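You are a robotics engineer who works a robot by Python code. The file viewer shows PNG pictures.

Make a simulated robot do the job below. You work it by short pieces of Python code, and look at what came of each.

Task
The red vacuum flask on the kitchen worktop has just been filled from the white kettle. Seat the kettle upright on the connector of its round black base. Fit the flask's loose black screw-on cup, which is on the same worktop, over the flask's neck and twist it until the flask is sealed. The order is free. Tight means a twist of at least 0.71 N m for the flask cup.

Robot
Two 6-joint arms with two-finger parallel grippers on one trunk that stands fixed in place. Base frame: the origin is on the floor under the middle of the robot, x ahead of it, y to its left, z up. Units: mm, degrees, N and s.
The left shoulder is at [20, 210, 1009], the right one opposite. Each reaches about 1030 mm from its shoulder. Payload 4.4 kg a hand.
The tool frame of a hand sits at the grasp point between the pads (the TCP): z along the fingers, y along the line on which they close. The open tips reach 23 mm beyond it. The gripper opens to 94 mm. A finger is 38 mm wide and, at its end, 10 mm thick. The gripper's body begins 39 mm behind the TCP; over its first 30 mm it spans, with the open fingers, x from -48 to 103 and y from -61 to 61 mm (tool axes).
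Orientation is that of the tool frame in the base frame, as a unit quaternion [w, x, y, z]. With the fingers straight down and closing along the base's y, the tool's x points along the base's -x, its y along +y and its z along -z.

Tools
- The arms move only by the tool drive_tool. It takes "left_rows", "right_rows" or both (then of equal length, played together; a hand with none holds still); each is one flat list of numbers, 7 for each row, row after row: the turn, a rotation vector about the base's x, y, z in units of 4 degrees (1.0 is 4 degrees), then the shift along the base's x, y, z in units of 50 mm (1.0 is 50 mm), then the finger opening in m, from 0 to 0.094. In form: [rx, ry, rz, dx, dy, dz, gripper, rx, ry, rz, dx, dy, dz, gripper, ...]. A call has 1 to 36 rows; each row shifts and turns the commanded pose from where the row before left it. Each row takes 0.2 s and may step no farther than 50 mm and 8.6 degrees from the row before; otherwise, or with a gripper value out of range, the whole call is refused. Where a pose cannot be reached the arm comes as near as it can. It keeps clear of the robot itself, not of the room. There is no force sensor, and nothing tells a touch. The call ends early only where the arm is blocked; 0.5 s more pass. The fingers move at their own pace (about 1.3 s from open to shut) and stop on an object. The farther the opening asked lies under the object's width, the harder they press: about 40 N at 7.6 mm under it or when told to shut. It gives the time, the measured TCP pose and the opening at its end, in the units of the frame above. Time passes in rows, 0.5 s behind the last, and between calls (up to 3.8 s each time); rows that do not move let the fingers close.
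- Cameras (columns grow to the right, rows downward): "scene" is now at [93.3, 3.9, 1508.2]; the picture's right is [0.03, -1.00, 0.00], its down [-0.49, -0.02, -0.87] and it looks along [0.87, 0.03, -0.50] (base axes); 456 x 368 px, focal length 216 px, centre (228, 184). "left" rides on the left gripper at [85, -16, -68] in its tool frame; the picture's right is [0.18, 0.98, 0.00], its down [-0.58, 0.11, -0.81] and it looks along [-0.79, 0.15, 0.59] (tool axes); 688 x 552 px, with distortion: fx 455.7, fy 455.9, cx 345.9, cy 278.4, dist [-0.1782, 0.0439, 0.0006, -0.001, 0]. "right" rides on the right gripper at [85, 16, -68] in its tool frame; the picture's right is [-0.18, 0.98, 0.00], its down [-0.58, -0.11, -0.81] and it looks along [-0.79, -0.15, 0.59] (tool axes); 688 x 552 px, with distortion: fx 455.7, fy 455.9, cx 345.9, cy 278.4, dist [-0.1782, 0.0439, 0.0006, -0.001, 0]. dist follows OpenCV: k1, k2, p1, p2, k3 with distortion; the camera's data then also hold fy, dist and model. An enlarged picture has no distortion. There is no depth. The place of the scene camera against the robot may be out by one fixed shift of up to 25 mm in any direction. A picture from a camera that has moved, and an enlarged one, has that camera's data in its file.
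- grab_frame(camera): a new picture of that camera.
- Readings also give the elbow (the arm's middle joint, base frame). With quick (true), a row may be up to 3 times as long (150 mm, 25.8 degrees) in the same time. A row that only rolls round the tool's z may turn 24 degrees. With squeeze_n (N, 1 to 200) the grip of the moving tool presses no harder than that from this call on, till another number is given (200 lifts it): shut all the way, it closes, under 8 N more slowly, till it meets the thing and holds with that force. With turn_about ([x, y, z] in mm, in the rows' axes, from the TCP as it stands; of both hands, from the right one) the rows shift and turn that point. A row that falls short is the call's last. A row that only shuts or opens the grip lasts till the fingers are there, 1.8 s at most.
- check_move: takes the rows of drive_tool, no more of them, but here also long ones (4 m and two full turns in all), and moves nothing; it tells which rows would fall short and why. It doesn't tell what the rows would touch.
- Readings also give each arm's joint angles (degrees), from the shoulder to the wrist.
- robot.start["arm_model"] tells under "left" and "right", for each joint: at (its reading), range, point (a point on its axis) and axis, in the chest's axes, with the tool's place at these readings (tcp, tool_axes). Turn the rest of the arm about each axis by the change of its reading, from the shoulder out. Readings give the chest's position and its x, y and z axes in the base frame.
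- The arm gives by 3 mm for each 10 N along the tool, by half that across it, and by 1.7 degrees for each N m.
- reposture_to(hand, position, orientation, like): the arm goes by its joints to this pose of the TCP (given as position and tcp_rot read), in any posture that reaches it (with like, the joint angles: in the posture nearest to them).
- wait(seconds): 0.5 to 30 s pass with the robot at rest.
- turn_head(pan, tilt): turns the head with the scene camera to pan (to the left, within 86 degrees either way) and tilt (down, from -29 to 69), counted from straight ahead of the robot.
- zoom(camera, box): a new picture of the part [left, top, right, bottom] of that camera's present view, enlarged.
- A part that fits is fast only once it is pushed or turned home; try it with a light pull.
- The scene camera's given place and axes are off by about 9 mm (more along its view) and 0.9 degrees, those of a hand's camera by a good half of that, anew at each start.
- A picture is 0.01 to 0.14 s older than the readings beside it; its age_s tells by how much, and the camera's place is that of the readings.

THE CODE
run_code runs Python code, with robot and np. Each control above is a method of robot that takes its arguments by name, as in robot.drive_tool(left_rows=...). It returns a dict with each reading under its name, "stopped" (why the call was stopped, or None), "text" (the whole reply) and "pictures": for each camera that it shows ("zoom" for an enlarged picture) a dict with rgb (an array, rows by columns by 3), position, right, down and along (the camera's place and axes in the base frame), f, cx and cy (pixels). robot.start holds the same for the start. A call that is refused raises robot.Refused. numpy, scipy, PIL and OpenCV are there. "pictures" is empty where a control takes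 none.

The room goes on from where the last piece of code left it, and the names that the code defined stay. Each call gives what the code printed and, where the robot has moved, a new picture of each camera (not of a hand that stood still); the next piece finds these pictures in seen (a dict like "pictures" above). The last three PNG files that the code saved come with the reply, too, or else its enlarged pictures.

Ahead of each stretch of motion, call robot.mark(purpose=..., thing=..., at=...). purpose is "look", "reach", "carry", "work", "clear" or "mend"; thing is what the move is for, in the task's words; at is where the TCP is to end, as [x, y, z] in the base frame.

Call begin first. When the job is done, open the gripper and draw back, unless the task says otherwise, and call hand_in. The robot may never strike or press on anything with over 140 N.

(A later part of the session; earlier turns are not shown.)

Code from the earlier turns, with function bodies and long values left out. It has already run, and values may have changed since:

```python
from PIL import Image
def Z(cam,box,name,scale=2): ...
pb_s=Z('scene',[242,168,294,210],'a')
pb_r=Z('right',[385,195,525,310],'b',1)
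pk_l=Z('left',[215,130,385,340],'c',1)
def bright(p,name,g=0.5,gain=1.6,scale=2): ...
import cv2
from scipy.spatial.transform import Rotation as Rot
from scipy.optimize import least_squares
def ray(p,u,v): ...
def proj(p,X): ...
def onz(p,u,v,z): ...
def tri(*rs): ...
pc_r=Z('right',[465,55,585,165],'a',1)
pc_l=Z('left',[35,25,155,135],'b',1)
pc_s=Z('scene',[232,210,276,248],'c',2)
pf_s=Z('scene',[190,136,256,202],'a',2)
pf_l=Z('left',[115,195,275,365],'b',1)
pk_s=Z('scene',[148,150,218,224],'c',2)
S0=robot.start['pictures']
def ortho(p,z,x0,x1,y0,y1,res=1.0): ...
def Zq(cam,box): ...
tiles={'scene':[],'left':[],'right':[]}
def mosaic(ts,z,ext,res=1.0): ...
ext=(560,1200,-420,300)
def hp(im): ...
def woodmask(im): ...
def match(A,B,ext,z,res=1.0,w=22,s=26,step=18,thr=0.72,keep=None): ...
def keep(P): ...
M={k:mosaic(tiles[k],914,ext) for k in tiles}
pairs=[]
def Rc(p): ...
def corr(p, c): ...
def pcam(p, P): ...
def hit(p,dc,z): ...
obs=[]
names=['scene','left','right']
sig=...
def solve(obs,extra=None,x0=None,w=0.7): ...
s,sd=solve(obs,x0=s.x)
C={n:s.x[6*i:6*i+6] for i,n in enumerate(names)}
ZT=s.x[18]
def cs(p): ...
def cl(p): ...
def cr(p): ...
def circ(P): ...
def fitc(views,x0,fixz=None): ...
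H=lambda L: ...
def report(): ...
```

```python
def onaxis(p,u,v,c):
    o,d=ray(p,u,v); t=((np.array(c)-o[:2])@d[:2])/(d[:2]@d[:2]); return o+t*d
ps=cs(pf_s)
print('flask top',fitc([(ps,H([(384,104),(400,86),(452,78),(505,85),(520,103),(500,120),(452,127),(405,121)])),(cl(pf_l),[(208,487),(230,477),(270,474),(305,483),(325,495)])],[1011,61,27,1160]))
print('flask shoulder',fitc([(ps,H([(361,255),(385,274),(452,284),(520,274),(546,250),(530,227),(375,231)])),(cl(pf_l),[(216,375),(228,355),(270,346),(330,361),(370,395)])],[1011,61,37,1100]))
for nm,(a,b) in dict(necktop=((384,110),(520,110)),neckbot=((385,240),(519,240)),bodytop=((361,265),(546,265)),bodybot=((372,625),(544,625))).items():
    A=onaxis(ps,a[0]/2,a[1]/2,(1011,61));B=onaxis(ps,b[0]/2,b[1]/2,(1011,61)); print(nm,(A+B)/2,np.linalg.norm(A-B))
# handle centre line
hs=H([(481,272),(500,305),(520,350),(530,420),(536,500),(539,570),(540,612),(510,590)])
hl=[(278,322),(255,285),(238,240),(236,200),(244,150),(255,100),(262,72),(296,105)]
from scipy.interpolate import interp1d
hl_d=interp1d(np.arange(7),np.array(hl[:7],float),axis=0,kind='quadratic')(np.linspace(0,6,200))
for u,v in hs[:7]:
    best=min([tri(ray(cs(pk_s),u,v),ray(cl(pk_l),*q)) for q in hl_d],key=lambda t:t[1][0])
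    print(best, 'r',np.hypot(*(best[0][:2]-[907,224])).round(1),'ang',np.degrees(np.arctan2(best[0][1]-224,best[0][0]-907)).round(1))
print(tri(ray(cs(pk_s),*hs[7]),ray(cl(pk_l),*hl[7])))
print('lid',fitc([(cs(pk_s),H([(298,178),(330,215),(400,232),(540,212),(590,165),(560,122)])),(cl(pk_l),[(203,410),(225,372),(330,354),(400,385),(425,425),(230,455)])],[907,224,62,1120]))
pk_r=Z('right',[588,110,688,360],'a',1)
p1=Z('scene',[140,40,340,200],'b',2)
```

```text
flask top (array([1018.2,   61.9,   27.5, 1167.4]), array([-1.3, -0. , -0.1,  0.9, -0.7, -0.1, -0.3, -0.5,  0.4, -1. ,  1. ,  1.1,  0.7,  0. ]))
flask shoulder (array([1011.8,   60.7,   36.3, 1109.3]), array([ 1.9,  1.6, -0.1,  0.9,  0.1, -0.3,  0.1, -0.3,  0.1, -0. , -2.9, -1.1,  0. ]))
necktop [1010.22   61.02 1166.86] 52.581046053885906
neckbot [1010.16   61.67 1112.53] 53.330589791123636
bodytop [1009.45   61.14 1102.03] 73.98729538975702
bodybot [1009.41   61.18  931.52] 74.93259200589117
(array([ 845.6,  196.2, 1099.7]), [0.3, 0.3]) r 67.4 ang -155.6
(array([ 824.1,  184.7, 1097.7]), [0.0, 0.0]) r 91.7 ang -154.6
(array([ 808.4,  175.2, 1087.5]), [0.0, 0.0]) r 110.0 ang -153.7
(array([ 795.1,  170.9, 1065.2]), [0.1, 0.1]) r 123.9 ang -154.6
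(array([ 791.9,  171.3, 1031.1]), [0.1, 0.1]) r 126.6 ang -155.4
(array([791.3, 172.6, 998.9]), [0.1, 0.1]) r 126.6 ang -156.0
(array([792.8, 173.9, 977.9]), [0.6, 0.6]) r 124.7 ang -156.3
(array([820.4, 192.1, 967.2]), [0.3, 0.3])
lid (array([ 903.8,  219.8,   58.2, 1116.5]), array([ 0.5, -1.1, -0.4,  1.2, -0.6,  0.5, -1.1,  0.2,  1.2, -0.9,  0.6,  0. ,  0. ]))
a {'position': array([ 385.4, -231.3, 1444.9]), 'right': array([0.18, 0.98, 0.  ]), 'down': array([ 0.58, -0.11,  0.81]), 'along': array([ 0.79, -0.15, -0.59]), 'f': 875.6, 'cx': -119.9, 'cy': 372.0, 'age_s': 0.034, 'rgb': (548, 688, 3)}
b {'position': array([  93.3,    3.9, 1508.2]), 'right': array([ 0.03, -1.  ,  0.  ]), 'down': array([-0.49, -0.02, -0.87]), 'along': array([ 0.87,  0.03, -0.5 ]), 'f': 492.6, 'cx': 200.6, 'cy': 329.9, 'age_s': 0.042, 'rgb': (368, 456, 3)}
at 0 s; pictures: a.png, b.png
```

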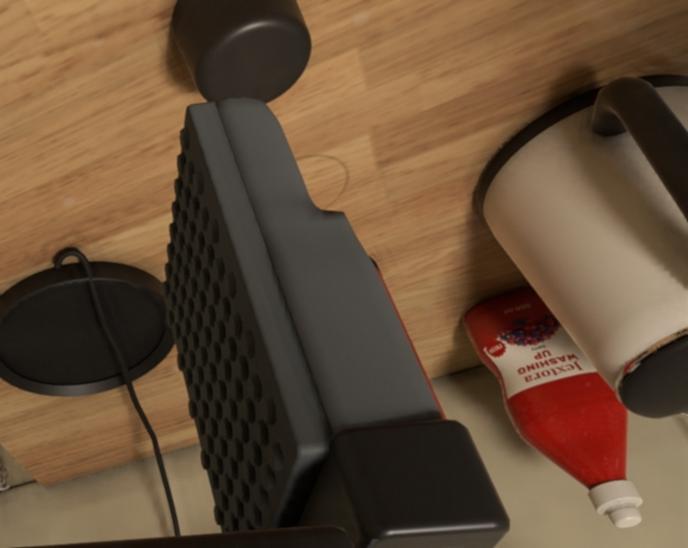

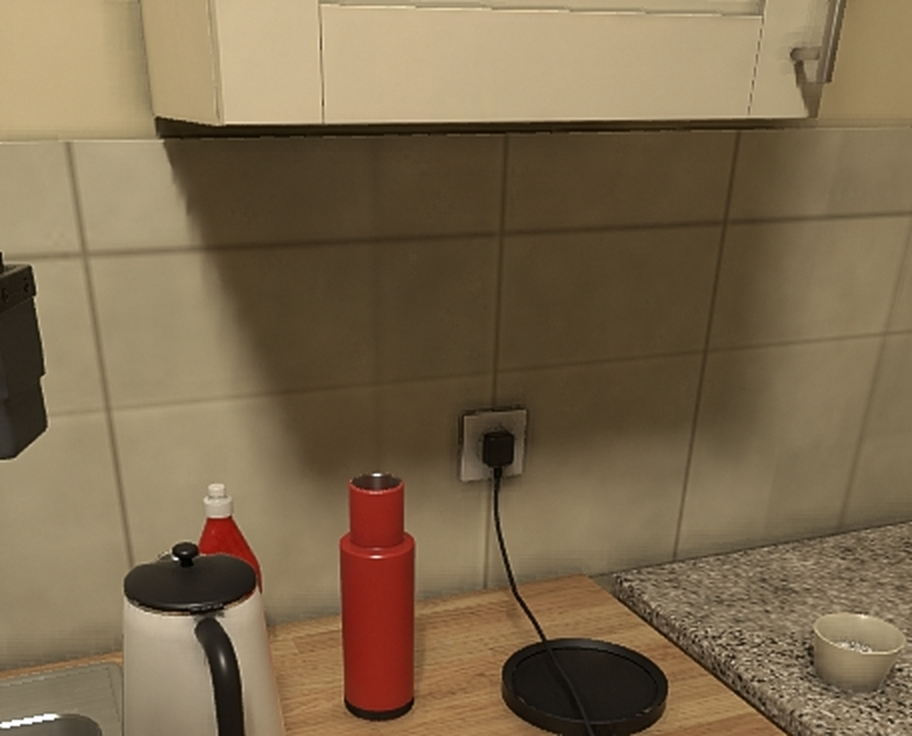

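```python
cord_s=H([(540,607),(495,580),(470,520),(445,470),(420,420),(395,365),(360,315),(330,260),(300,195),(270,135),(230,78),(192,20)])
cord_r=np.array([(260,122),(285,111),(312,125),(327,165),(340,220),(355,270),(370,305),(390,340),(407,385),(420,425),(437,470),(460,515),(477,548)],float)
cd=interp1d(np.arange(len(cord_r)),cord_r,axis=0)(np.linspace(0,len(cord_r)-1,400))
for u,v in cord_s:
    best=min([tri(ray(cs(pb_s),u,v),ray(cr(pb_r),*q)) for q in cd],key=lambda t:t[1][0]); print(best,np.hypot(*(best[0][:2]-[1036,-158])).round())
q=cs(p1)
A=onz(q,280/2,623/2,ZT);B=onz(q,585/2,575/2,ZT);print('wall',A,B)
n=np.array([B[1]-A[1],-(B[0]-A[0]),0]);n/=np.linalg.norm(n); n*=np.sign(n[0]); print(n,np.degrees(np.arctan2(n[1],n[0])))
def onwall(u,v,off=0,q=q):
    o,d=ray(q,u,v); t=((A-o)@n-off)/(d@n); return o+t*d
print('cab back-left bottom',onwall(158/2,137/2),'socket',onwall(497/2,445/2))
for off in (300,330,360): print(off,onwall(222/2,124/2,off),onwall(815/2,117/2,off))
sc=cs(S0['scene'])
print('front edge',onz(sc,0,340,ZT),onz(sc,200,272,ZT),onz(sc,340,228,ZT))
print('coffee',onz(sc,400,235,ZT+15),'jug',onz(sc,378,187,ZT+15),'bowl',onz(sc,327,187,ZT+15))
AM=robot.start['arm_model']; CH=np.array(robot.start['chest position'])
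def fk(side,qd,full=False):
    m=AM[side]; R=np.eye(3); t=np.zeros(3); pts=[]
    for i in range(7):
        ax=np.array(m['axis'][i]); p=np.array(m['point'][i])
        pts.append(R@p+t+CH)
        if np.linalg.norm(ax)<.5: continue
        Ri=Rot.from_rotvec(ax/np.linalg.norm(ax)*np.radians(qd[i]-m['at'][i])).as_matrix()
        t=t+R@(p-Ri@p); R=R@Ri
    P=R@np.array(m['tcp'])+t+CH; T=R@np.array(m['tool_axes']).T
    return (P,T,np.array(pts)) if full else (P,T)
IDX=[0,1,3,4,5,6]
def ik(side,P,T,q0):
    rg=np.array(AM[side]['range'])[IDX]
    def f(x):
        qd=np.zeros(7);qd[IDX]=x;p,t=fk(side,qd)
        return np.r_[p-P,np.degrees(Rot.from_matrix(t@T.T).as_rotvec())*3]
    s=least_squares(f,np.clip(np.array(q0,float)[IDX],rg[:,0]+.01,rg[:,1]-.01),bounds=(rg[:,0],rg[:,1]))
    qd=np.zeros(7);qd[IDX]=s.x; return qd,np.linalg.norm(s.fun)
def horiz(yaw,pitch=0,roll=0):
    # fingers along yaw, pitched down; roll 0: camera (tool +x) above
    a,b=np.radians([yaw,pitch]); z=np.array([np.cos(a)*np.cos(b),np.sin(a)*np.cos(b),-np.sin(b)])
    x=np.array([np.cos(a)*np.sin(b),np.sin(a)*np.sin(b),np.cos(b)]); y=np.cross(z,x)
    return np.stack([x,y,z],1)@Rot.from_euler('z',roll,degrees=True).as_matrix()
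for side,P,yaw in [('right',(812,180,1045),25),('right',(931,-163,1065),3),('left',(1011,61,1040),-9)]:
    for pitch in (0,15,30):
        for roll in (0,180):
            best=[]
            for q0 in [AM[side]['at'],[0,60,0,40,0,0,0],[0,60,0,40,0,-30,160],[0,60,0,40,0,-30,-160]]:
                qd,e=ik(side,np.array(P),horiz(yaw,pitch,roll),q0); best.append((round(e,1),tuple(qd.round())))
            print(side,P,pitch,roll,[ (e,[int(a) for a in qq]) for e,qq in sorted(set(best))[:3]])
```

```text
(array([ 932.1, -167.5,  928.2]), [0.0, 0.0]) 104.0
(array([ 929.6, -154.5,  938.2]), [0.0, 0.0]) 106.0
(array([ 946.6, -149.8,  945.1]), [0.1, 0.1]) 90.0
(array([ 969.3, -146.1,  945.9]), [0.1, 0.1]) 68.0
(array([ 989.5, -141.8,  948.5]), [0.1, 0.1]) 49.0
(array([1006.8, -136.5,  955.2]), [0.0, 0.0]) 36.0
(array([1026.4, -128.7,  959.4]), [0.1, 0.1]) 31.0
(array([1048.4, -122.4,  964. ]), [0.0, 0.0]) 38.0
(array([1073.8, -115.9,  970.7]), [0.0, 0.0]) 57.0
(array([1096.9, -108.9,  977.7]), [0.1, 0.1]) 78.0
(array([1124.2,  -99.3,  981.9]), [0.1, 0.1]) 106.0
(array([1148.8,  -90.8,  985. ]), [3.6, 3.6]) 131.0
wall [1186.32  191.71  923.56] [1334.98 -200.82  923.56]
[ 0.94  0.35 -0.  ] 20.743226836921234
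cab back-left bottom [1156.93  269.31 1452.21] socket [1285.45  -70.03 1118.46]
300 [ 879.16  155.69 1471.6 ] [1051.28 -298.76 1471.94]
330 [ 849.23  150.03 1472.54] [1014.53 -286.42 1472.86]
360 [ 819.3   144.36 1473.47] [ 977.77 -274.08 1473.77]
front edge [361.22 553.81 923.56] [560.29 111.4  923.56] [ 775.19 -404.63  923.56]
coffee [ 726.58 -596.25  938.56] jug [1067.99 -709.08  938.56] bowl [1060.49 -454.68  938.56]
right (812, 180, 1045) 0 0 [(np.float64(0.0), [-32, 62, 0, 76, 12, -40, 153]), (np.float64(59.0), [-27, 61, 0, 79, -19, -37, -172])]
right (812, 180, 1045) 0 180 [(np.float64(0.0), [-32, 62, 0, 76, 12, -40, -27])]
right (812, 180, 1045) 15 0 [(np.float64(0.0), [-32, 60, 0, 69, 39, -19, 128]), (np.float64(50.8), [-28, 59, 0, 76, -20, -16, -172])]
right (812, 180, 1045) 15 180 [(np.float64(0.0), [-32, 60, 0, 69, 39, -19, -52]), (np.float64(22.8), [-20, 59, 0, 73, 164, 19, 172])]
right (812, 180, 1045) 30 0 [(np.float64(0.0), [-25, 59, 0, 60, 127, -12, 37]), (np.float64(0.0), [-24, 58, 0, 79, -135, 13, -60])]
right (812, 180, 1045) 30 180 [(np.float64(0.0), [-25, 59, 0, 60, 127, -12, -143]), (np.float64(0.0), [-24, 58, 0, 79, -135, 13, 120]), (np.float64(27.2), [-21, 59, 0, 66, 164, -4, 172])]
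right (931, -163, 1065) 0 0 [(np.float64(0.0), [-10, 56, 0, 68, 12, -34, 150]), (np.float64(54.3), [-5, 56, 0, 71, -24, -30, -172])]
right (931, -163, 1065) 0 180 [(np.float64(0.0), [-10, 56, 0, 68, 12, -34, -30])]
right (931, -163, 1065) 15 0 [(np.float64(0.0), [-8, 55, 0, 57, 59, -12, 103]), (np.float64(45.9), [-7, 54, 0, 67, -24, -10, -172])]
right (931, -163, 1065) 15 180 [(np.float64(0.0), [-8, 55, 0, 57, 59, -12, -77]), (np.float64(6.6), [-1, 54, 0, 70, -164, 19, 145]), (np.float64(17.4), [1, 54, 0, 64, 164, 12, 172])]
right (931, -163, 1065) 30 0 [(np.float64(0.0), [-4, 53, 0, 72, -115, 12, -81]), (np.float64(0.0), [-2, 55, 0, 52, 142, -15, 19])]
right (931, -163, 1065) 30 180 [(np.float64(0.0), [-4, 53, 0, 72, -115, 12, 99]), (np.float64(0.0), [-2, 55, 0, 52, 142, -15, -161]), (np.float64(20.9), [0, 55, 0, 55, 164, -11, 172])]
left (1011, 61, 1040) 0 0 [(np.float64(0.0), [-13, 75, 0, 31, 20, -15, 141]), (np.float64(19.8), [-6, 93, 0, 2, -140, -1, -60])]
left (1011, 61, 1040) 0 180 [(np.float64(0.0), [-13, 75, 0, 31, 20, -15, -39])]
left (1011, 61, 1040) 15 0 [(np.float64(0.1), [-5, 75, 0, 25, 164, -7, -4]), (np.float64(8.2), [-14, 89, 0, 2, -32, 20, -167]), (np.float64(19.4), [-13, 88, 0, 2, -12, 20, 172])]
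left (1011, 61, 1040) 15 180 [(np.float64(0.0), [-5, 73, 0, 38, -152, 5, 132]), (np.float64(4.9), [-6, 75, 0, 25, 152, -7, -172]), (np.float64(8.3), [-14, 89, 0, 2, -32, 20, 13])]
left (1011, 61, 1040) 30 0 [(np.float64(5.3), [-15, 80, 0, 19, -35, 27, -162]), (np.float64(11.9), [-6, 80, 0, 10, 164, -30, -5]), (np.float64(26.7), [-14, 85, 0, 2, -13, 34, 172])]
left (1011, 61, 1040) 30 180 [(np.float64(5.3), [-15, 80, 0, 19, -35, 27, 18]), (np.float64(14.8), [-6, 81, 0, 7, 164, -32, 172]), (np.float64(21.2), [-7, 76, 0, 18, 153, -26, -172])]
at 0 s; pictures: none, as the robot has not moved
```

```python
def q2R(q): return Rot.from_quat([q[1],q[2],q[3],q[0]]).as_matrix()
def R2q(R):
    x,y,z,w=Rot.from_matrix(R).as_quat(); return [float(w),float(x),float(y),float(z)]
st=robot.start
Rl=q2R(st['left_tcp_rot']);Pl=np.array(st['left_position'])
def toolplane(p,u,v,P,R,ax,val):
    o,d=ray(p,u,v); o=R.T@(o-P); d=R.T@d; return o+d*(val-o[ax])/d[ax]
for uv in [(535,162),(478,252),(500,378),(608,345),(575,378)]: print(uv,toolplane(S0['left'],*uv,Pl,Rl,1,47))
for uv in [(131,100),(152,212),(133,343)]: print(uv,toolplane(S0['left'],*uv,Pl,Rl,1,-47))
for uv in [(150,348),(346,367),(600,381)]: print(uv,toolplane(S0['left'],*uv,Pl,Rl,2,-39))
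KC=np.array([906.,223.]); KY=25.
kd=np.array([np.cos(np.radians(KY)),np.sin(np.radians(KY))])
Ppre=np.r_[KC-195*kd,1088]; Tk=horiz(KY)
qpre,e=ik('right',Ppre,Tk,[-32,62,0,76,12,-40,153]); print(Ppre,qpre,e)
q0=np.array(st['right_joint angles'])
for t in np.linspace(0,1,9):
    P,T,pts=fk('right',q0+(qpre-q0)*t,True); print(round(t,2),P.round(),T[:,2],pts[3].round(),pts[5].round())
```

```text
(535, 162) [20.85 47.   25.64]
(478, 252) [-17.57  47.    25.86]
(500, 378) [-19.78  47.   -17.31]
(608, 345) [ 22.13  47.   -29.42]
(575, 378) [ 10.2   47.   -30.84]
(131, 100) [ 34.45 -47.     5.59]
(152, 212) [  3.97 -47.     5.94]
(133, 343) [-10.97 -47.   -20.75]
(150, 348) [ 25.29 -32.67 -39.  ]
(346, 367) [ 25.3   -4.71 -39.  ]
(600, 381) [ 26.03  38.71 -39.  ]
[ 729.27  140.59 1088.  ] [-33.9   49.79   0.    95.47  13.79 -47.62 153.81] 2.7039620871290243e-13
0.0 [ 470. -247. 1375.] [ 0.  0. -1.] [ 109. -325. 1455.] [ 470. -247. 1552.]
0.12 [ 537. -173. 1332.] [ 0.16  0.16 -0.98] [ 146. -301. 1452.] [ 510. -200. 1504.]
0.25 [ 593.  -99. 1292.] [ 0.29  0.31 -0.91] [ 181. -276. 1445.] [ 541. -154. 1452.]
0.38 [ 638.  -31. 1255.] [ 0.41  0.45 -0.79] [ 214. -249. 1435.] [ 565. -110. 1396.]
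0.5 [ 674.   29. 1221.] [ 0.53  0.55 -0.65] [ 244. -221. 1421.] [ 581.  -67. 1336.]
0.62 [ 701.   77. 1188.] [ 0.64  0.59 -0.49] [ 272. -192. 1405.] [ 589.  -28. 1275.]
0.75 [ 720.  112. 1156.] [ 0.74  0.59 -0.32] [ 297. -162. 1385.] [ 589.    8. 1213.]
0.88 [ 730.  133. 1122.] [ 0.83  0.53 -0.16] [ 320. -132. 1362.] [ 582.   39. 1150.]
1.0 [ 729.  141. 1088.] [ 0.91  0.42 -0.  ] [ 339. -101. 1336.] [ 569.   66. 1088.]
at 0 s; pictures: none, as the robot has not moved
```

```python
fl=Z('left',[0,60,688,480],'a',2)
fr=Z('right',[0,90,688,480],'b',2)
```

```text
a {'position': array([ 394.4,  210.9, 1465.9]), 'right': array([-0.19,  0.98, -0.  ]), 'down': array([0.58, 0.11, 0.81]), 'along': array([ 0.79,  0.15, -0.59]), 'f': 390.7, 'cx': 344.6, 'cy': 283.3, 'age_s': 0.025, 'rgb': (548, 688, 3)}
b {'position': array([ 385.4, -231.3, 1444.9]), 'right': array([0.18, 0.98, 0.  ]), 'down': array([ 0.58, -0.11,  0.81]), 'along': array([ 0.79, -0.15, -0.59]), 'f': 393.8, 'cx': 344.8, 'cy': 267.3, 'age_s': 0.034, 'rgb': (548, 688, 3)}
at 0 s; pictures: a.png, b.png
```

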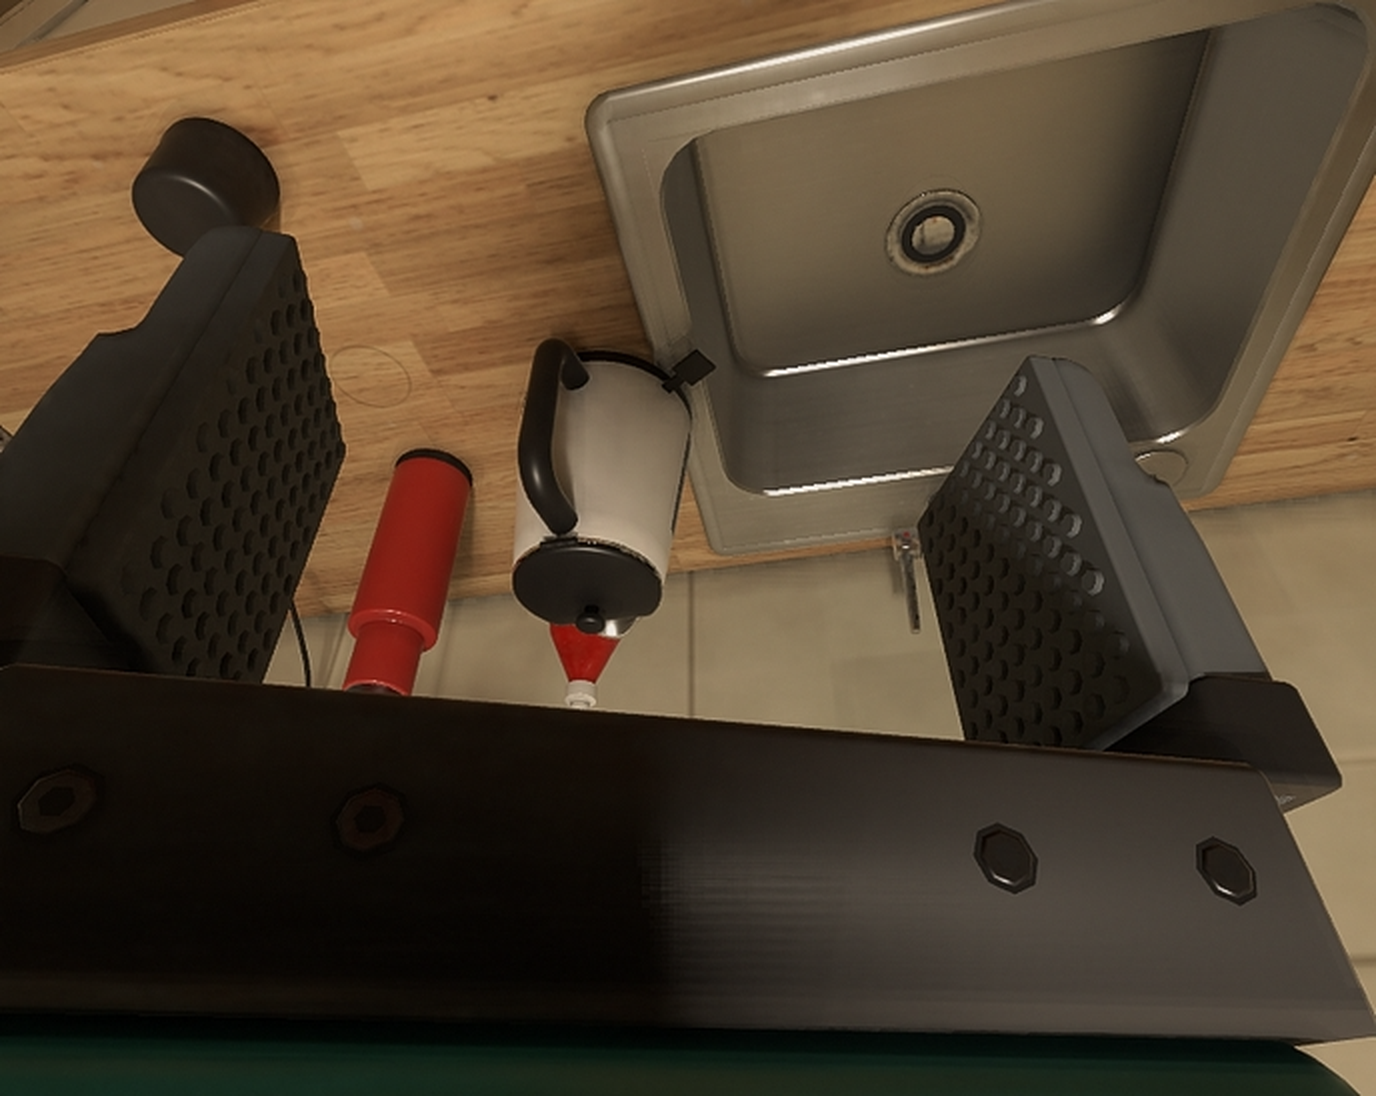

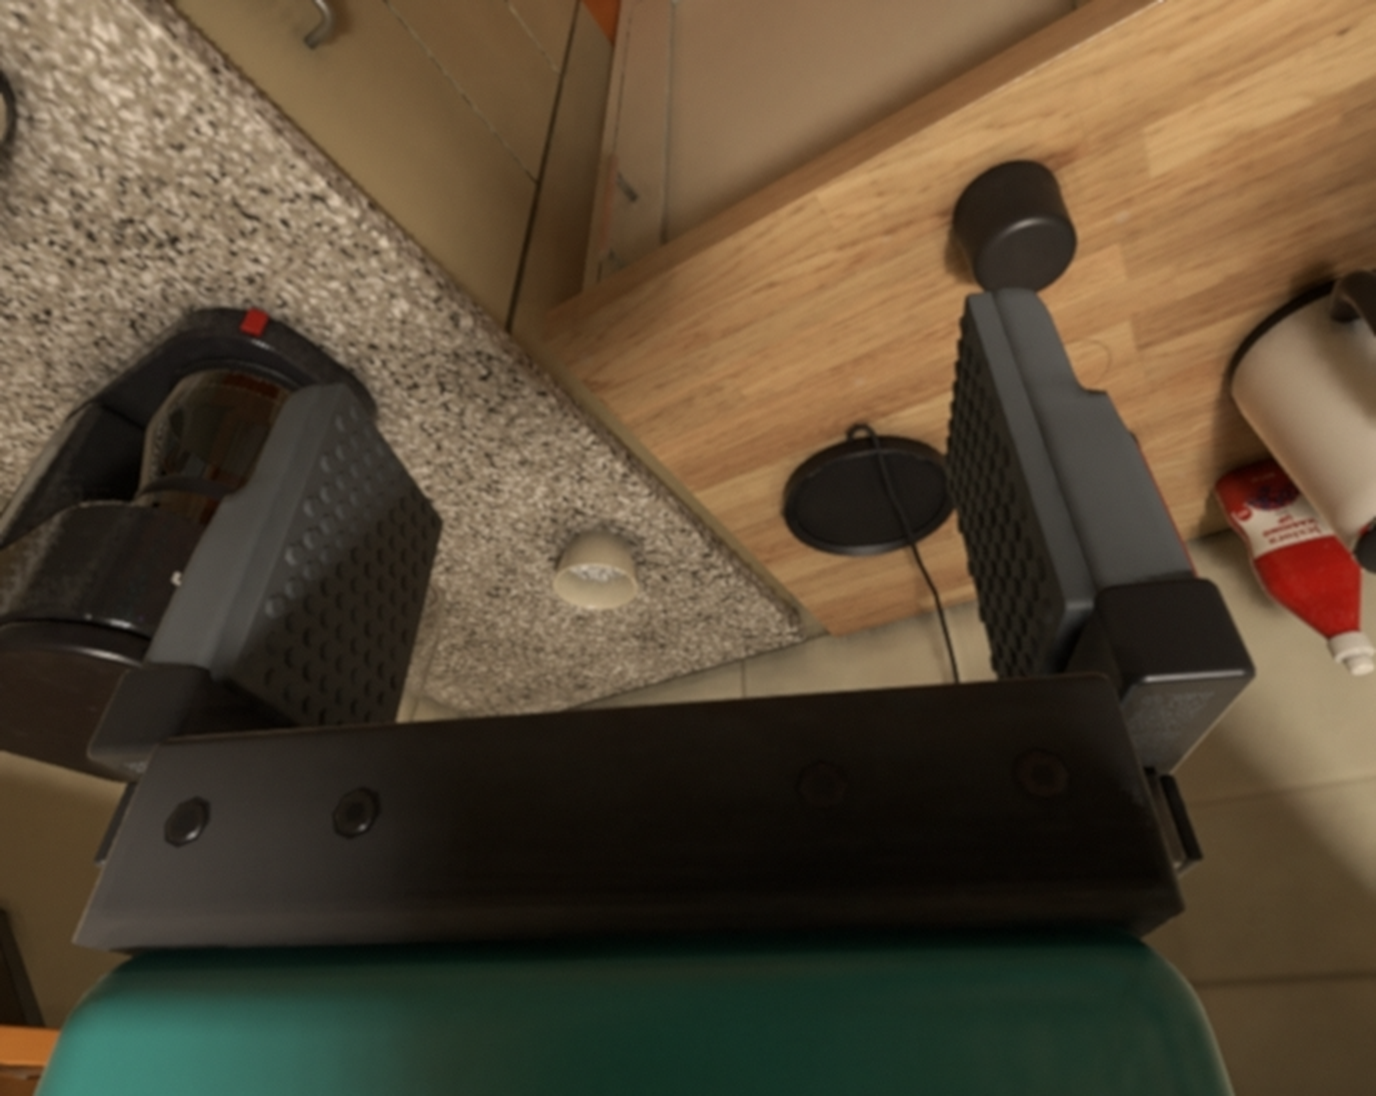

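```python
Rr=q2R(st['right_tcp_rot']);Pr=np.array(st['right_position'])
def fingers_extra(C,z,g):
    hw,zt,yp,xs,zs,y1,y2,yr,xr=g
    r=[]
    pts=np.array([(hw,-yp,zt),(-hw,-yp,zt),(hw,yp,zt),(-hw,yp,zt),(xs,-y2,zs),(xs,-y1,zs),(xs,y1,zs),(xs,y2,zs),(xr,yr,-39),(xr,-yr,-39)])
    ul=np.array(H([(293,237),(345,447),(1030,358),(918,527),(58,801),(369,820),(1006,858),(1227,871),(1258,767)]))
    ur=np.array(H([(345,385),(442,522),(968,297),(946,465),(187,821),(357,812),(823,785),(1042,773),(1108,677),(160,743)]))
    r.append((proj(corr(fl,C['left']),pts[:9]@Rl.T+Pl)-ul).ravel()/1.5)
    r.append((proj(corr(fr,C['right']),pts@Rr.T+Pr)-ur).ravel()/1.5)
    r.append([(hw-19)/.5,(zt-23)/.5,(yp-47.3)/.5])
    return np.concatenate(r)
sig={'scene':np.array([.7,.7,.7,14,14,18]),'left':np.array([.45,.45,.45,5,5,6]),'right':np.array([.45,.45,.45,5,5,6])}
s,sd=solve(obs,fingers_extra,np.r_[s.x[:19],19,23,47,22,-45,20,35,40,22],w=1.0)
print(s.x[:18].reshape(3,6),s.x[18:],sd[:18].reshape(3,6),sd[18],np.median(abs(s.fun[:-59])),s.fun[-41:])
C={n:s.x[6*i:6*i+6] for i,n in enumerate(names)}; ZT=s.x[18]; X0=s.x.copy()
report()
```

```text
[[ -0.62   0.17   0.09 -13.86  -0.33  30.85]
 [  0.32   0.01   0.09   3.64   2.26   8.86]
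 [  0.     0.07  -0.6    4.46  -5.22  -8.01]] [909.54  18.23  22.99  47.69  26.2  -47.79  21.35  38.88  46.77  25.11] [[0.1  0.07 0.04 0.82 1.02 0.68]
 [0.13 0.06 0.05 0.16 0.35 0.67]
 [0.12 0.08 0.05 0.29 0.36 0.86]] 1.4960103925098984 0.2438717148560023 [ 0.26 -0.05 -0.35  1.74 -0.26 -0.31  0.26 -0.77 -0.21 -0.22  0.23 -0.3   0.13 -0.21  0.05 -0.12 -0.03  0.81 -0.23 -0.5   0.06 -0.21 -0.39 -0.18  0.04  0.32
  0.25 -0.06  0.01 -0.09  0.22  0.57 -0.15  0.67 -0.04 -0.59  0.02 -0.35 -1.54 -0.02  0.78]
ZT 909.5412901034009
base top (array([1051.1, -155.6,   89.7,  930. ]), array([-0.9, -0.5,  0.1, -0.3, -1.6, -0.5,  1.6,  2.4,  1.7,  0.1, -0.7,  0.5, -0. ,  0.2, -0.7, -0.7, -0. , -0.4, -1. , -1.3,  0.7,  2.6,  1.5,  0.1, -1.2,
       -1.8,  0. ]))
base foot (array([1052. , -155.9,   90.3,  909.5]), array([-0.6,  0. ,  1. , -0.2, -0.3, -0.2,  0.9,  0.2, -0.8, -0.8,  0.8, -0. , -0. ,  0. ]))
base floor (array([1046.9, -155.2,   78.5,  925.8]), array([-0.6, -1.3, -0.1,  0.1, -1.3, -0.8,  1.5,  0.5, -0.4, -1.2,  0.8,  1.2,  2.4,  0.1, -0.8,  0. ]))
cup foot (array([735.8, -57. ,  37.6, 909.5]), array([-0.7, -0.6, -0.3,  0.1,  0. , -0.1,  0. , -0.2, -0. , -0.1, -0.3,  1. ,  0.2, -0. ,  0. ,  0.2,  0.5,  0.1,  0. ]))
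cup top (array([735.6, -57.1,  33.7, 970.2]), array([-0. , -0.1,  1. , -0.2, -0.3,  0.6, -0. , -0.2, -0.1,  0.2, -0.3,  0.1, -0.3, -0.2, -0. ,  0. ]))
flask foot (array([1025.7,   67.7,   37.6,  909.5]), array([ 0.1, -0.8, -0.3, -0.3, -0.9,  1. , -0.1,  0.6,  0.4,  0.2,  0. ]))
kettle foot (array([917.4, 234.2,  78.5, 909.5]), array([ 2.1, -0.5, -1.4, -1. ,  0.7,  0.2, -0.9,  1.6,  0.5, -0.7,  0.5, -1.1,  0. ]))
knob (array([ 924.2,  234.7, 1132.9]), [1.1, 1.1])
lever (array([818.8, 316.6, 934.6]), [0.4, 0.4]) (array([803.9, 296.8, 934.3]), [0.2, 0.2])
hinge (array([ 864.8,  191.9, 1108.4]), [0.1, 0.1]) (array([ 855.8,  218. , 1107. ]), [0.4, 0.4])
bottle (array([1091. ,  238.6, 1109.3]), [0.1, 0.1])
cord (array([ 951.1, -175. ,  921.8]), [0.8, 0.8]) (array([ 961.8, -147.4,  930.7]), [0.3, 0.3])
at 0 s; pictures: none, as the robot has not moved
```

```python
KC=np.array([919.,234.])
for u,v in hs[:7]:
    best=min([tri(ray(cs(pk_s),u,v),ray(cl(pk_l),*q)) for q in hl_d],key=lambda t:t[1][0])
    print(best[0], 'r',np.hypot(*(best[0][:2]-KC)).round(1),'ang',np.degrees(np.arctan2(best[0][1]-KC[1],best[0][0]-KC[0])).round(1))
print('lid',fitc([(cs(pk_s),H([(298,178),(330,215),(400,232),(540,212),(590,165),(560,122)])),(cl(pk_l),[(203,410),(225,372),(330,354),(400,385),(425,425),(230,455)])],[907,224,62,1120]))
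ps=cs(pf_s)
for nm,(a,b) in dict(necktop=((384,103),(520,103)),neckbot=((385,245),(519,245)),bodytop=((361,260),(546,260)),bodybot=((372,625),(544,625))).items():
    A_=onaxis(ps,a[0]/2,a[1]/2,(1026,68));B_=onaxis(ps,b[0]/2,b[1]/2,(1026,68)); print(nm,(A_+B_)/2,np.linalg.norm(A_-B_))
for yaw in (-8,-12,-16):
  for z in (990,1020):
    d=np.array([np.cos(np.radians(yaw)),np.sin(np.radians(yaw))])
    print(yaw,z,ik('left',np.r_[np.array([1026,68])-6*d,z],horiz(yaw),[-13,75,0,31,20,-15,141]))
print(ik('right',np.array([951,-161,1090]),horiz(3),[-10,56,0,68,12,-34,150]))
def down(yaw): # fingers down, tool x (camera side) toward yaw
    a=np.radians(yaw);x=np.array([np.cos(a),np.sin(a),0]);z=np.array([0,0,-1.]);return np.stack([x,np.cross(z,x),z],1)
for P in [(736,-57,950),(736,-57,1250),(700,20,1150),(700,20,1230),(660,0,1230),(620,0,1230)]:
    print(P,ik('right',np.array(P),down(180),AM['right']['at']))
for P in [(700,20,990),(660,0,1000),(620,0,1000)]:
    for yaw in (-15,-30,-45):
        print(P,yaw,ik('left',np.array(P),horiz(yaw),[-13,60,0,90,20,-45,141]))
```

```text
[ 857.3  205.7 1089.5] r 67.9 ang -155.4
[ 835.3  194.  1087.4] r 92.8 ang -154.5
[ 819.3  184.3 1076.9] r 111.4 ang -153.5
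[ 804.5  179.9 1054.8] r 126.6 ang -154.7
[ 802.4  180.3 1019.4] r 128.4 ang -155.3
[801.8 181.7 986.5] r 128.3 ang -156.0
[803.3 183.  965.1] r 126.4 ang -156.2
lid (array([ 916.9,  229.7,   59.5, 1106.5]), array([ 0.5, -1.1, -0.4,  1.2, -0.6,  0.5, -1.1,  0.2,  1.2, -1. ,  0.6,  0. ,  0. ]))
necktop [1025.24   67.42 1160.96] 53.62516338286619
neckbot [1025.17   68.17 1100.37] 54.534101138445585
bodytop [1024.45   67.58 1094.07] 75.48581678019237
bodybot [1024.4    67.71  917.71] 76.5344389391875
-8 990 (array([-11.8 ,  80.89,   0.  ,  26.55,  16.41, -15.29, 144.47]), np.float64(6.69329550684959e-13))
-8 1020 (array([-12.3 ,  79.11,   0.  ,  24.99,  23.01, -12.31, 137.82]), np.float64(2.7422762097476605e-13))
-12 990 (array([-11.16,  80.05,   0.  ,  30.87,  -0.43, -16.83, 160.76]), np.float64(9.354306641885622e-12))
-12 1020 (array([-11.85,  78.19,   0.  ,  30.17,   2.3 , -14.28, 158.17]), np.float64(4.665224723810773e-13))
-16 990 (array([-10.39,  79.39,   0.  ,  33.98, -12.61, -18.49, 172.  ]), np.float64(2.3130702187299605))
-16 1020 (array([-11.05,  77.48,   0.  ,  33.84, -12.34, -16.36, 172.  ]), np.float64(1.8173784410528346))
(array([-10.07,  57.41,   0.  ,  60.58,  15.68, -27.84, 146.17]), np.float64(8.320313125400036e-13))
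(736, -57, 950) (array([-19.49,  54.53,   0.  ,  74.17, -21.89,  60.12,  31.97]), np.float64(3.516791393924465e-13))
(736, -57, 1250) (array([-26.81,  55.37,   0.  ,  27.55, -18.53, 105.62,  23.13]), np.float64(2.381519482533893e-13))
(700, 20, 1150) (array([-30.67,  48.79,   0.  ,  59.43, -17.3 ,  82.67,  34.55]), np.float64(9.923946017286357e-14))
(700, 20, 1230) (array([-32.45,  50.76,   0.  ,  43.88, -16.92,  96.17,  32.23]), np.float64(1.187300666542662e-13))
(660, 0, 1230) (array([-32.91,  41.92,   0.  ,  60.26, -16.73,  89.08,  34.85]), np.float64(1.3839030876828707e-12))
(620, 0, 1230) (array([-34.74,  36.4 ,   0.  ,  70.57, -16.43,  85.  ,  37.91]), np.float64(2.5126184621284206e-13))
(700, 20, 990) -15 (array([-21.88,  48.81,   0.  , 113.64,   8.37, -67.53, 158.06]), np.float64(5.271294877429551e-13))
(700, 20, 990) -30 (array([-17.  ,  47.22,   0.  , 116.47, -12.56, -64.18, 166.01]), np.float64(3.1984071486156393e-13))
(700, 20, 990) -45 (array([-12.14,  46.76,   0.  , 116.84, -32.81, -62.49, 172.  ]), np.float64(8.33019690817777))
(660, 0, 1000) -15 (array([-25.93,  47.12,   0.  , 118.52,  12.47, -70.86, 157.5 ]), np.float64(3.694565657628638e-13))
(660, 0, 1000) -30 (array([-20.92,  45.28,   0.  , 121.76,  -8.05, -67.29, 164.29]), np.float64(4.143410301285127e-13))
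(660, 0, 1000) -45 (array([-15.27,  44.39,   0.  , 122.33, -30.07, -64.4 , 172.  ]), np.float64(1.0851538665757685))
(620, 0, 1000) -15 (array([-28.09,  45.76,   0.  , 124.54,  14.38, -75.5 , 158.17]), np.float64(2.550259742294877e-13))
(620, 0, 1000) -30 (array([-22.76,  43.69,   0.  , 127.93,  -5.91, -71.8 , 163.33]), np.float64(5.241563213579825e-13))
(620, 0, 1000) -45 (array([-16.64,  42.45,   0.  , 128.64, -27.89, -68.04, 169.81]), np.float64(1.703306251502712e-11))
at 0 s; pictures: none, as the robot has not moved
```

```python
KY=25.; kd=np.array([np.cos(np.radians(KY)),np.sin(np.radians(KY))])
Ppre=np.r_[KC-190*kd,1076]; Tk=horiz(KY)
qpre,e=ik('right',Ppre,Tk,[-32,62,0,76,12,-40,153]); print(Ppre,qpre,e)
robot.mark(purpose='reach',thing='white kettle',at=[float(a) for a in Ppre])
r=robot.reposture_to(hand='right',position=[float(a) for a in Ppre],orientation=R2q(Tk),like=[float(a) for a in qpre])
print(r['text'])
```

```text
[ 746.8  153.7 1076. ] [-33.63  52.79   0.    91.34  13.68 -46.49 153.65] 2.806346232486578e-13
time: 4.8
left_position: [479.4, 226.8, 1398.3]
left_tcp_rot: [0.001, 0.0, 1.0, 0.0]
left_opening: 94.2
left_joint angles: [-29.0, 10.1, 0.0, 76.4, -17.9, 102.9, 26.4]
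left_elbow: [127.1, 310.4, 1456.2]
right_position: [747.6, 154.0, 1076.6]
right_tcp_rot: [-0.152, 0.691, 0.153, 0.69]
right_opening: 94.2
right_joint angles: [-33.6, 52.8, 0.0, 91.2, 13.8, -46.2, 153.5]
right_elbow: [350.5, -90.9, 1320.4]
chest position: [0.5, 0.2, 1008.7]
chest axes: [[1.0, 0.0, 0.0], [0.0, 1.0, 0.0], [0.0, 0.0, 1.0]]
head pan, tilt: [1.8, 29.7]
at 5 s; pictures: scene, right
```

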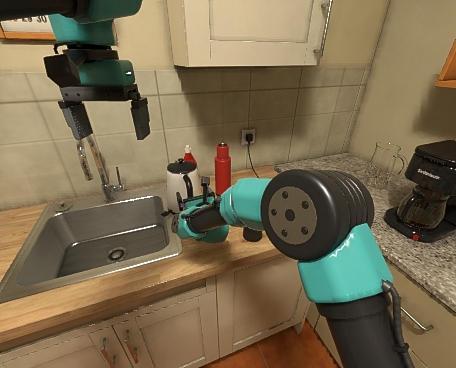

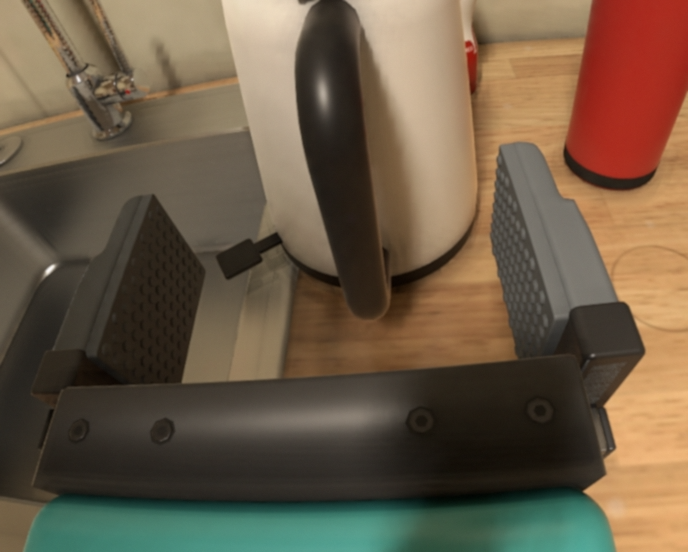

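```python
R1=seen['right']; rd1=r
t1=[Zq('right',b) for b in [[270,220,520,420],[480,20,688,200],[520,170,688,380]]]
ext2=(700,1250,-100,350)
Ma=mosaic(t1,ZT,ext2) ; Ma=mosaic([cr(t) for t in t1],ZT,ext2)
newobs=[]
for k in ['scene','left','right']:
    Mb=mosaic([corr(t,C[k]) for t in tiles[k]],ZT,ext2)
    m=match(Ma,Mb,ext2,ZT,w=14,s=12,step=10,thr=.7)
    if len(m):
        Pa=np.array([x[0] for x in m]);Pb=np.array([x[1] for x in m]); print(k,len(m),np.median(Pb-Pa,0),(Pb-Pa).std(0))
        newobs.append(('right',R1,pcam(cr(R1),Pa),k,S0[k],pcam(corr(S0[k],C[k]),Pb)))
obs+=newobs
s,sd=solve(obs,fingers_extra,X0,w=1.0)
print(s.x[:18].reshape(3,6),s.x[18:],sd[18],np.median(abs(s.fun[:-59])),abs(s.fun[-41:]).max())
C={n:s.x[6*i:6*i+6] for i,n in enumerate(names)}; ZT=s.x[18]; X0=s.x.copy()
report()
pk_r1=Z('right',[190,0,520,330],'a',2)
```

```text
scene 83 [-5.74  0.05  0.  ] [0.88 0.89 0.  ]
left 52 [-5.08  0.05  0.  ] [1.33 2.33 0.  ]
right 18 [-5.73  0.11  0.  ] [1.15 0.94 0.  ]
[[ -0.55   0.17   0.1  -13.86  -0.46  31.51]
 [  0.19   0.05   0.08   3.47   2.59   9.63]
 [ -0.1    0.02  -0.57   4.61  -4.79  -7.08]] [908.45  18.    22.11  47.2   25.55 -47.8   21.25  38.7   46.61  24.37] 0.6328807676548721 0.2658342408906753 2.0047981302816424
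ZT 908.450115773857
base top (array([1055.6, -156.3,   90.1,  929. ]), array([-1. , -0.5,  0.2, -0.2, -1.6, -0.5,  1.5,  2.4,  1.8,  0.1, -0.6,  0.5, -0.1,  0.1, -0.7, -0.7,  0. , -0.3, -0.9, -1.3,  0.6,  2.6,  1.6,  0.2, -1.2,
       -1.9,  0. ]))
base foot (array([1056.3, -156.5,   90.6,  908.5]), array([-0.6,  0. ,  1. , -0.2, -0.3, -0.3,  0.9,  0.3, -0.8, -0.8,  0.9, -0. , -0. ,  0. ]))
base floor (array([1051.6, -155.8,   78.7,  924.7]), array([-0.7, -1.3, -0.1,  0.1, -1.3, -0.9,  1.5,  0.5, -0.4, -1.2,  0.9,  1.2,  2.4,  0.1, -0.8,  0. ]))
cup foot (array([738.8, -57.2,  37.7, 908.5]), array([-0.7, -0.6, -0.3,  0.2,  0.1, -0. ,  0.1, -0.2, -0. , -0. , -0.2,  1. ,  0.2, -0.1,  0. ,  0.2,  0.5,  0.2,  0. ]))
cup top (array([738.5, -57.2,  33.7, 969.3]), array([-0. , -0.1,  1. , -0.1, -0.3,  0.6, -0. , -0.2, -0.1,  0.2, -0.4,  0.1, -0.4, -0.2, -0. ,  0. ]))
flask foot (array([1030.1,   67.8,   37.8,  908.5]), array([ 0. , -0.8, -0.2, -0.2, -0.9,  1. , -0.1,  0.6,  0.4,  0.2,  0. ]))
kettle foot (array([921.2, 234.9,  78.7, 908.5]), array([ 2.1, -0.6, -1.4, -1. ,  0.6,  0.2, -0.9,  1.7,  0.6, -0.7,  0.6, -1.1,  0. ]))
knob (array([ 927.8,  235.3, 1132.6]), [1.1, 1.1])
lever (array([822.1, 317.4, 933.7]), [0.4, 0.4]) (array([807.2, 297.5, 933.5]), [0.2, 0.2])
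hinge (array([ 867.9,  192.3, 1108.1]), [0.1, 0.1]) (array([ 858.9,  218.5, 1106.7]), [0.4, 0.4])
bottle (array([1096.2,  239.4, 1108.7]), [0.1, 0.1])
cord (array([ 954.9, -175.7,  920.7]), [0.8, 0.8]) (array([ 965.7, -148. ,  929.7]), [0.3, 0.3])
a {'position': array([ 692.1,  109.8, 1162.1]), 'right': array([ 0.41, -0.89, -0.18]), 'down': array([-0.78, -0.24, -0.58]), 'along': array([ 0.47,  0.38, -0.79]), 'f': 690.2, 'cx': 327.1, 'cy': 467.2, 'age_s': 0.045, 'rgb': (548, 688, 3)}
at 5 s; pictures: a.png
```

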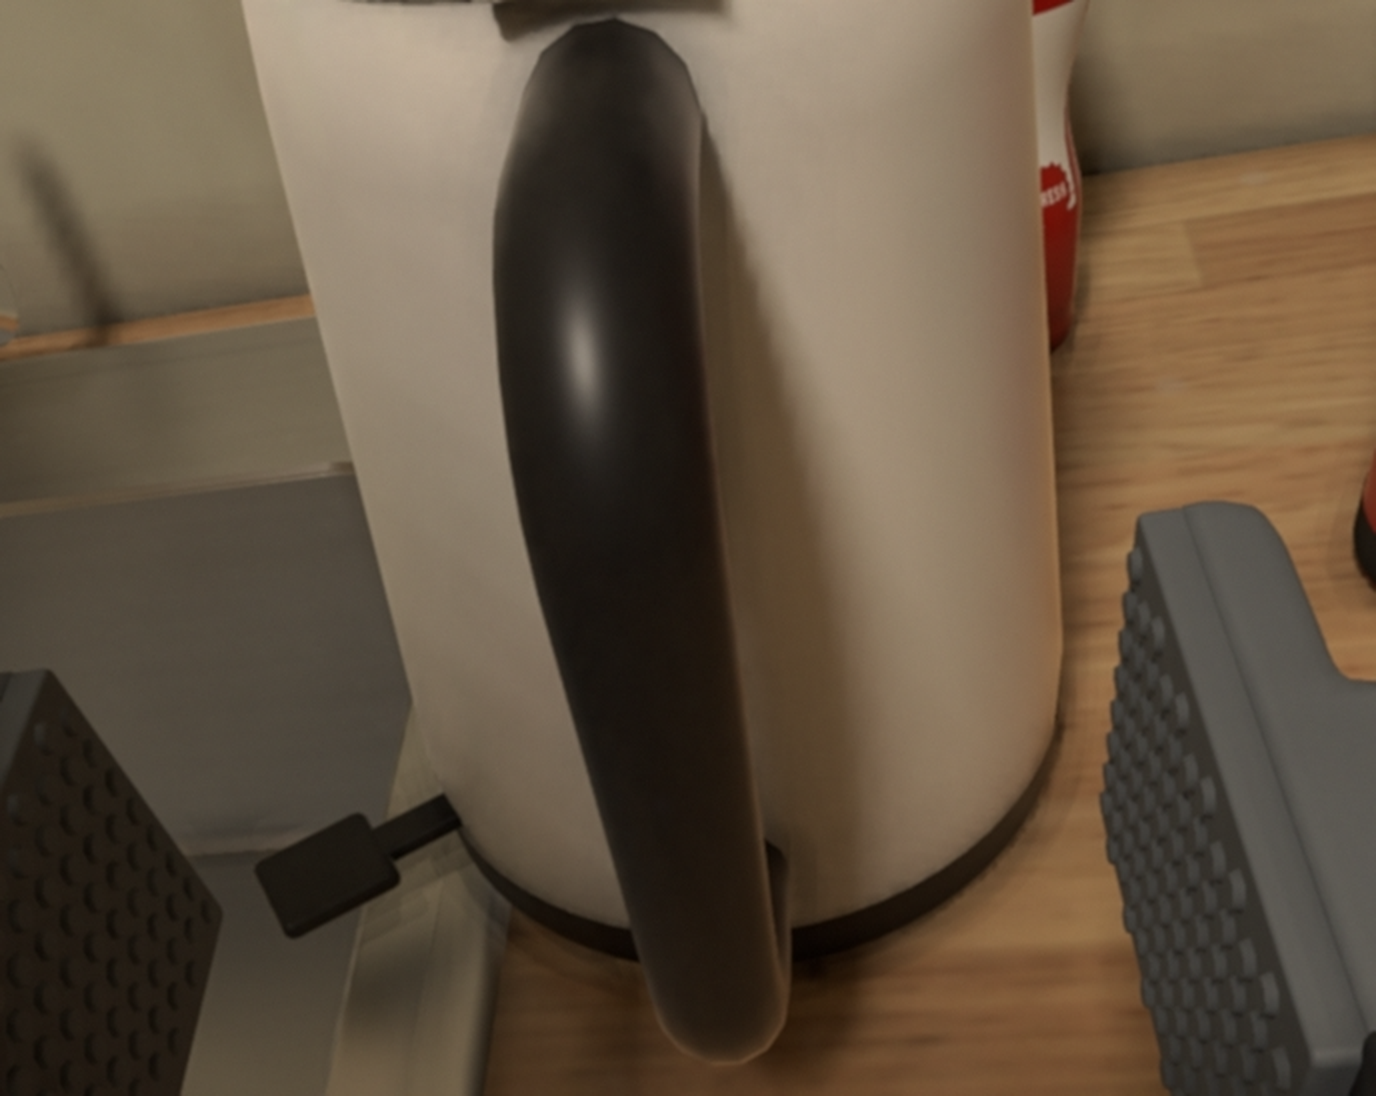

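```python
def linedist(o,d,A,a):
    n=np.cross(d,a); dist=abs((o-A)@n)/np.linalg.norm(n)
    t=np.linalg.lstsq(np.stack([a,-d],1),o-A,rcond=None)[0][0]
    return dist,t
body=[(cr(pk_r1),H([(245,5),(280,160),(318,320),(358,480),(408,680),(1032,20),(1040,200),(1050,400),(1060,620)])),
      (cs(pk_s),H([(297,230),(296,330),(297,450),(300,560),(600,220),(620,330),(640,440),(651,520)])),
      (cl(pk_l),[(206,360),(210,280),(430,395),(466,190)]),
      (cr(pk_r),[(488,225),(550,312),(612,398)])]
foot=[(cr(pk_r1),H([(480,875),(540,925),(620,957),(810,962),(900,930),(980,873),(1040,790)])),
      (cs(pk_s),H([(305,592),(350,637),(400,654),(455,660),(580,634),(630,598),(652,555)])),(cl(pk_l),[(305,71),(350,71),(400,86),(430,102),(462,150)]),
      (cr(pk_r),[(475,185),(495,148),(540,112),(590,88),(670,75)])]
def fk_(x):
    A=x[:3]; a=np.array([x[3],x[4],1]);a/=np.linalg.norm(a); r=[]
    for p,pts in body:
        for u,v in pts:
            d,t=linedist(*ray(p,u,v),A,a); r.append(d-(x[5]+x[6]*t/200+x[7]*(t/200)**2))
    for p,pts in foot:
        for u,v in pts:
            o,d=ray(p,u,v);P=o+d*((A-o)@a)/(d@a); r.append(np.linalg.norm(P-A)-x[8])
    r.append(0.7*np.linalg.norm(np.cross(tri(ray(cl(pk_l),319,470),ray(cs(pk_s),433/2,98/2))[0]-A,a)))
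    return r
sk=least_squares(fk_,[921,235,909,0,0,79,-20,0,78]); print(sk.x,np.degrees(sk.x[3:5]),np.round(sk.fun,1))
# handle: centre line from the close right view against the scene and left views
mid=H([(612,45),(600,170),(598,260),(602,360),(624,515),(656,690),(690,865),(718,1000)])
hs_d=interp1d(np.arange(7),np.array(hs[:7],float),axis=0,kind='quadratic')(np.linspace(0,6,200))
Pm=np.array(rd1['right_position']);Rm=q2R(rd1['right_tcp_rot'])
for u,v in mid:
    b1=min([tri(ray(cr(pk_r1),u,v),ray(cl(pk_l),*q)) for q in hl_d],key=lambda t:t[1][0])
    print(b1,'tool',Rm.T@(b1[0]-Pm))
for (a,b) in [((495,260),(701,245)),((500,390),(706,370)),((530,540),(720,510)),((575,700),(737,680)),((620,870),(760,850))]:
    d1=ray(cr(pk_r1),a[0]/2,a[1]/2)[1];d2=ray(cr(pk_r1),b[0]/2,b[1]/2)[1]; print(np.arccos(d1@d2).round(4),end=' ')
print(cr(pk_r1)['position'])
```

```text
[915.26 234.4  909.15   0.04  -0.01  79.95 -15.8   -4.83  77.54] [ 2.49 -0.45] [ 1.4  1.5  1.4  1.1  1.2 -1.  -1.1 -0.8  0.1 -0.9 -0.4  0.2  0.6 -0.2 -0.5 -0.  -0.8  0.7 -0.  -2.3 -0.5 -0.1 -0.4  0.7  1.3  0.3 -0.4  0.2 -0.2 -0.9 -0.3
  1.6 -1.  -1.4 -0.7  0.2 -0.4  0.1 -0.2 -1.  -1.9 -0.5 -1.2  1.6  2.9  2.3  1.2 -1.5  2.7]
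(array([ 858.3,  204.8, 1094.8]), [3.6, 3.6]) tool [ 18.4    0.57 121.77]
(array([ 844.8,  198.9, 1090.1]), [0.0, 0.0]) tool [ 13.68   0.23 107.05]
(array([ 828.8,  191.5, 1088.2]), [0.1, 0.1]) tool [11.75  0.2  89.42]
(array([ 816.1,  185.7, 1083.8]), [0.1, 0.1]) tool [ 7.33  0.11 75.47]
(array([ 807. ,  181.3, 1070.2]), [0.0, 0.0]) tool [-6.29  0.25 65.38]
(array([ 803.8,  180.5, 1045.3]), [0.1, 0.1]) tool [-31.19  -0.4   62.19]
(array([ 802.8,  181.4, 1009.3]), [0.1, 0.1]) tool [-67.19  -1.68  61.72]
(array([803.6, 183.2, 969.4]), [0.0, 0.0]) tool [-107.09   -3.01   63.27]
0.1339 0.1388 0.1333 0.1163 0.1021 [ 694.39  104.15 1169.66]
at 5 s; pictures: none, as the robot has not moved
```

```python
ph_l=Z('left',[225,135,315,275],'a',2)
ph_s=Z('scene',[165,160,215,225],'b',2)
```

```text
a {'position': array([ 394.4,  210.9, 1465.9]), 'right': array([-0.19,  0.98, -0.  ]), 'down': array([0.58, 0.11, 0.81]), 'along': array([ 0.79,  0.15, -0.59]), 'f': 1727.6, 'cx': 638.8, 'cy': 560.6, 'age_s': 0.037, 'rgb': (548, 688, 3)}
b {'position': array([  93.3,    3.9, 1508.2]), 'right': array([ 0.03, -1.  ,  0.  ]), 'down': array([-0.49, -0.02, -0.87]), 'along': array([ 0.87,  0.03, -0.5 ]), 'f': 1223.2, 'cx': 443.1, 'cy': 135.9, 'age_s': 0.053, 'rgb': (368, 456, 3)}
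at 5 s; pictures: a.png, b.png
```

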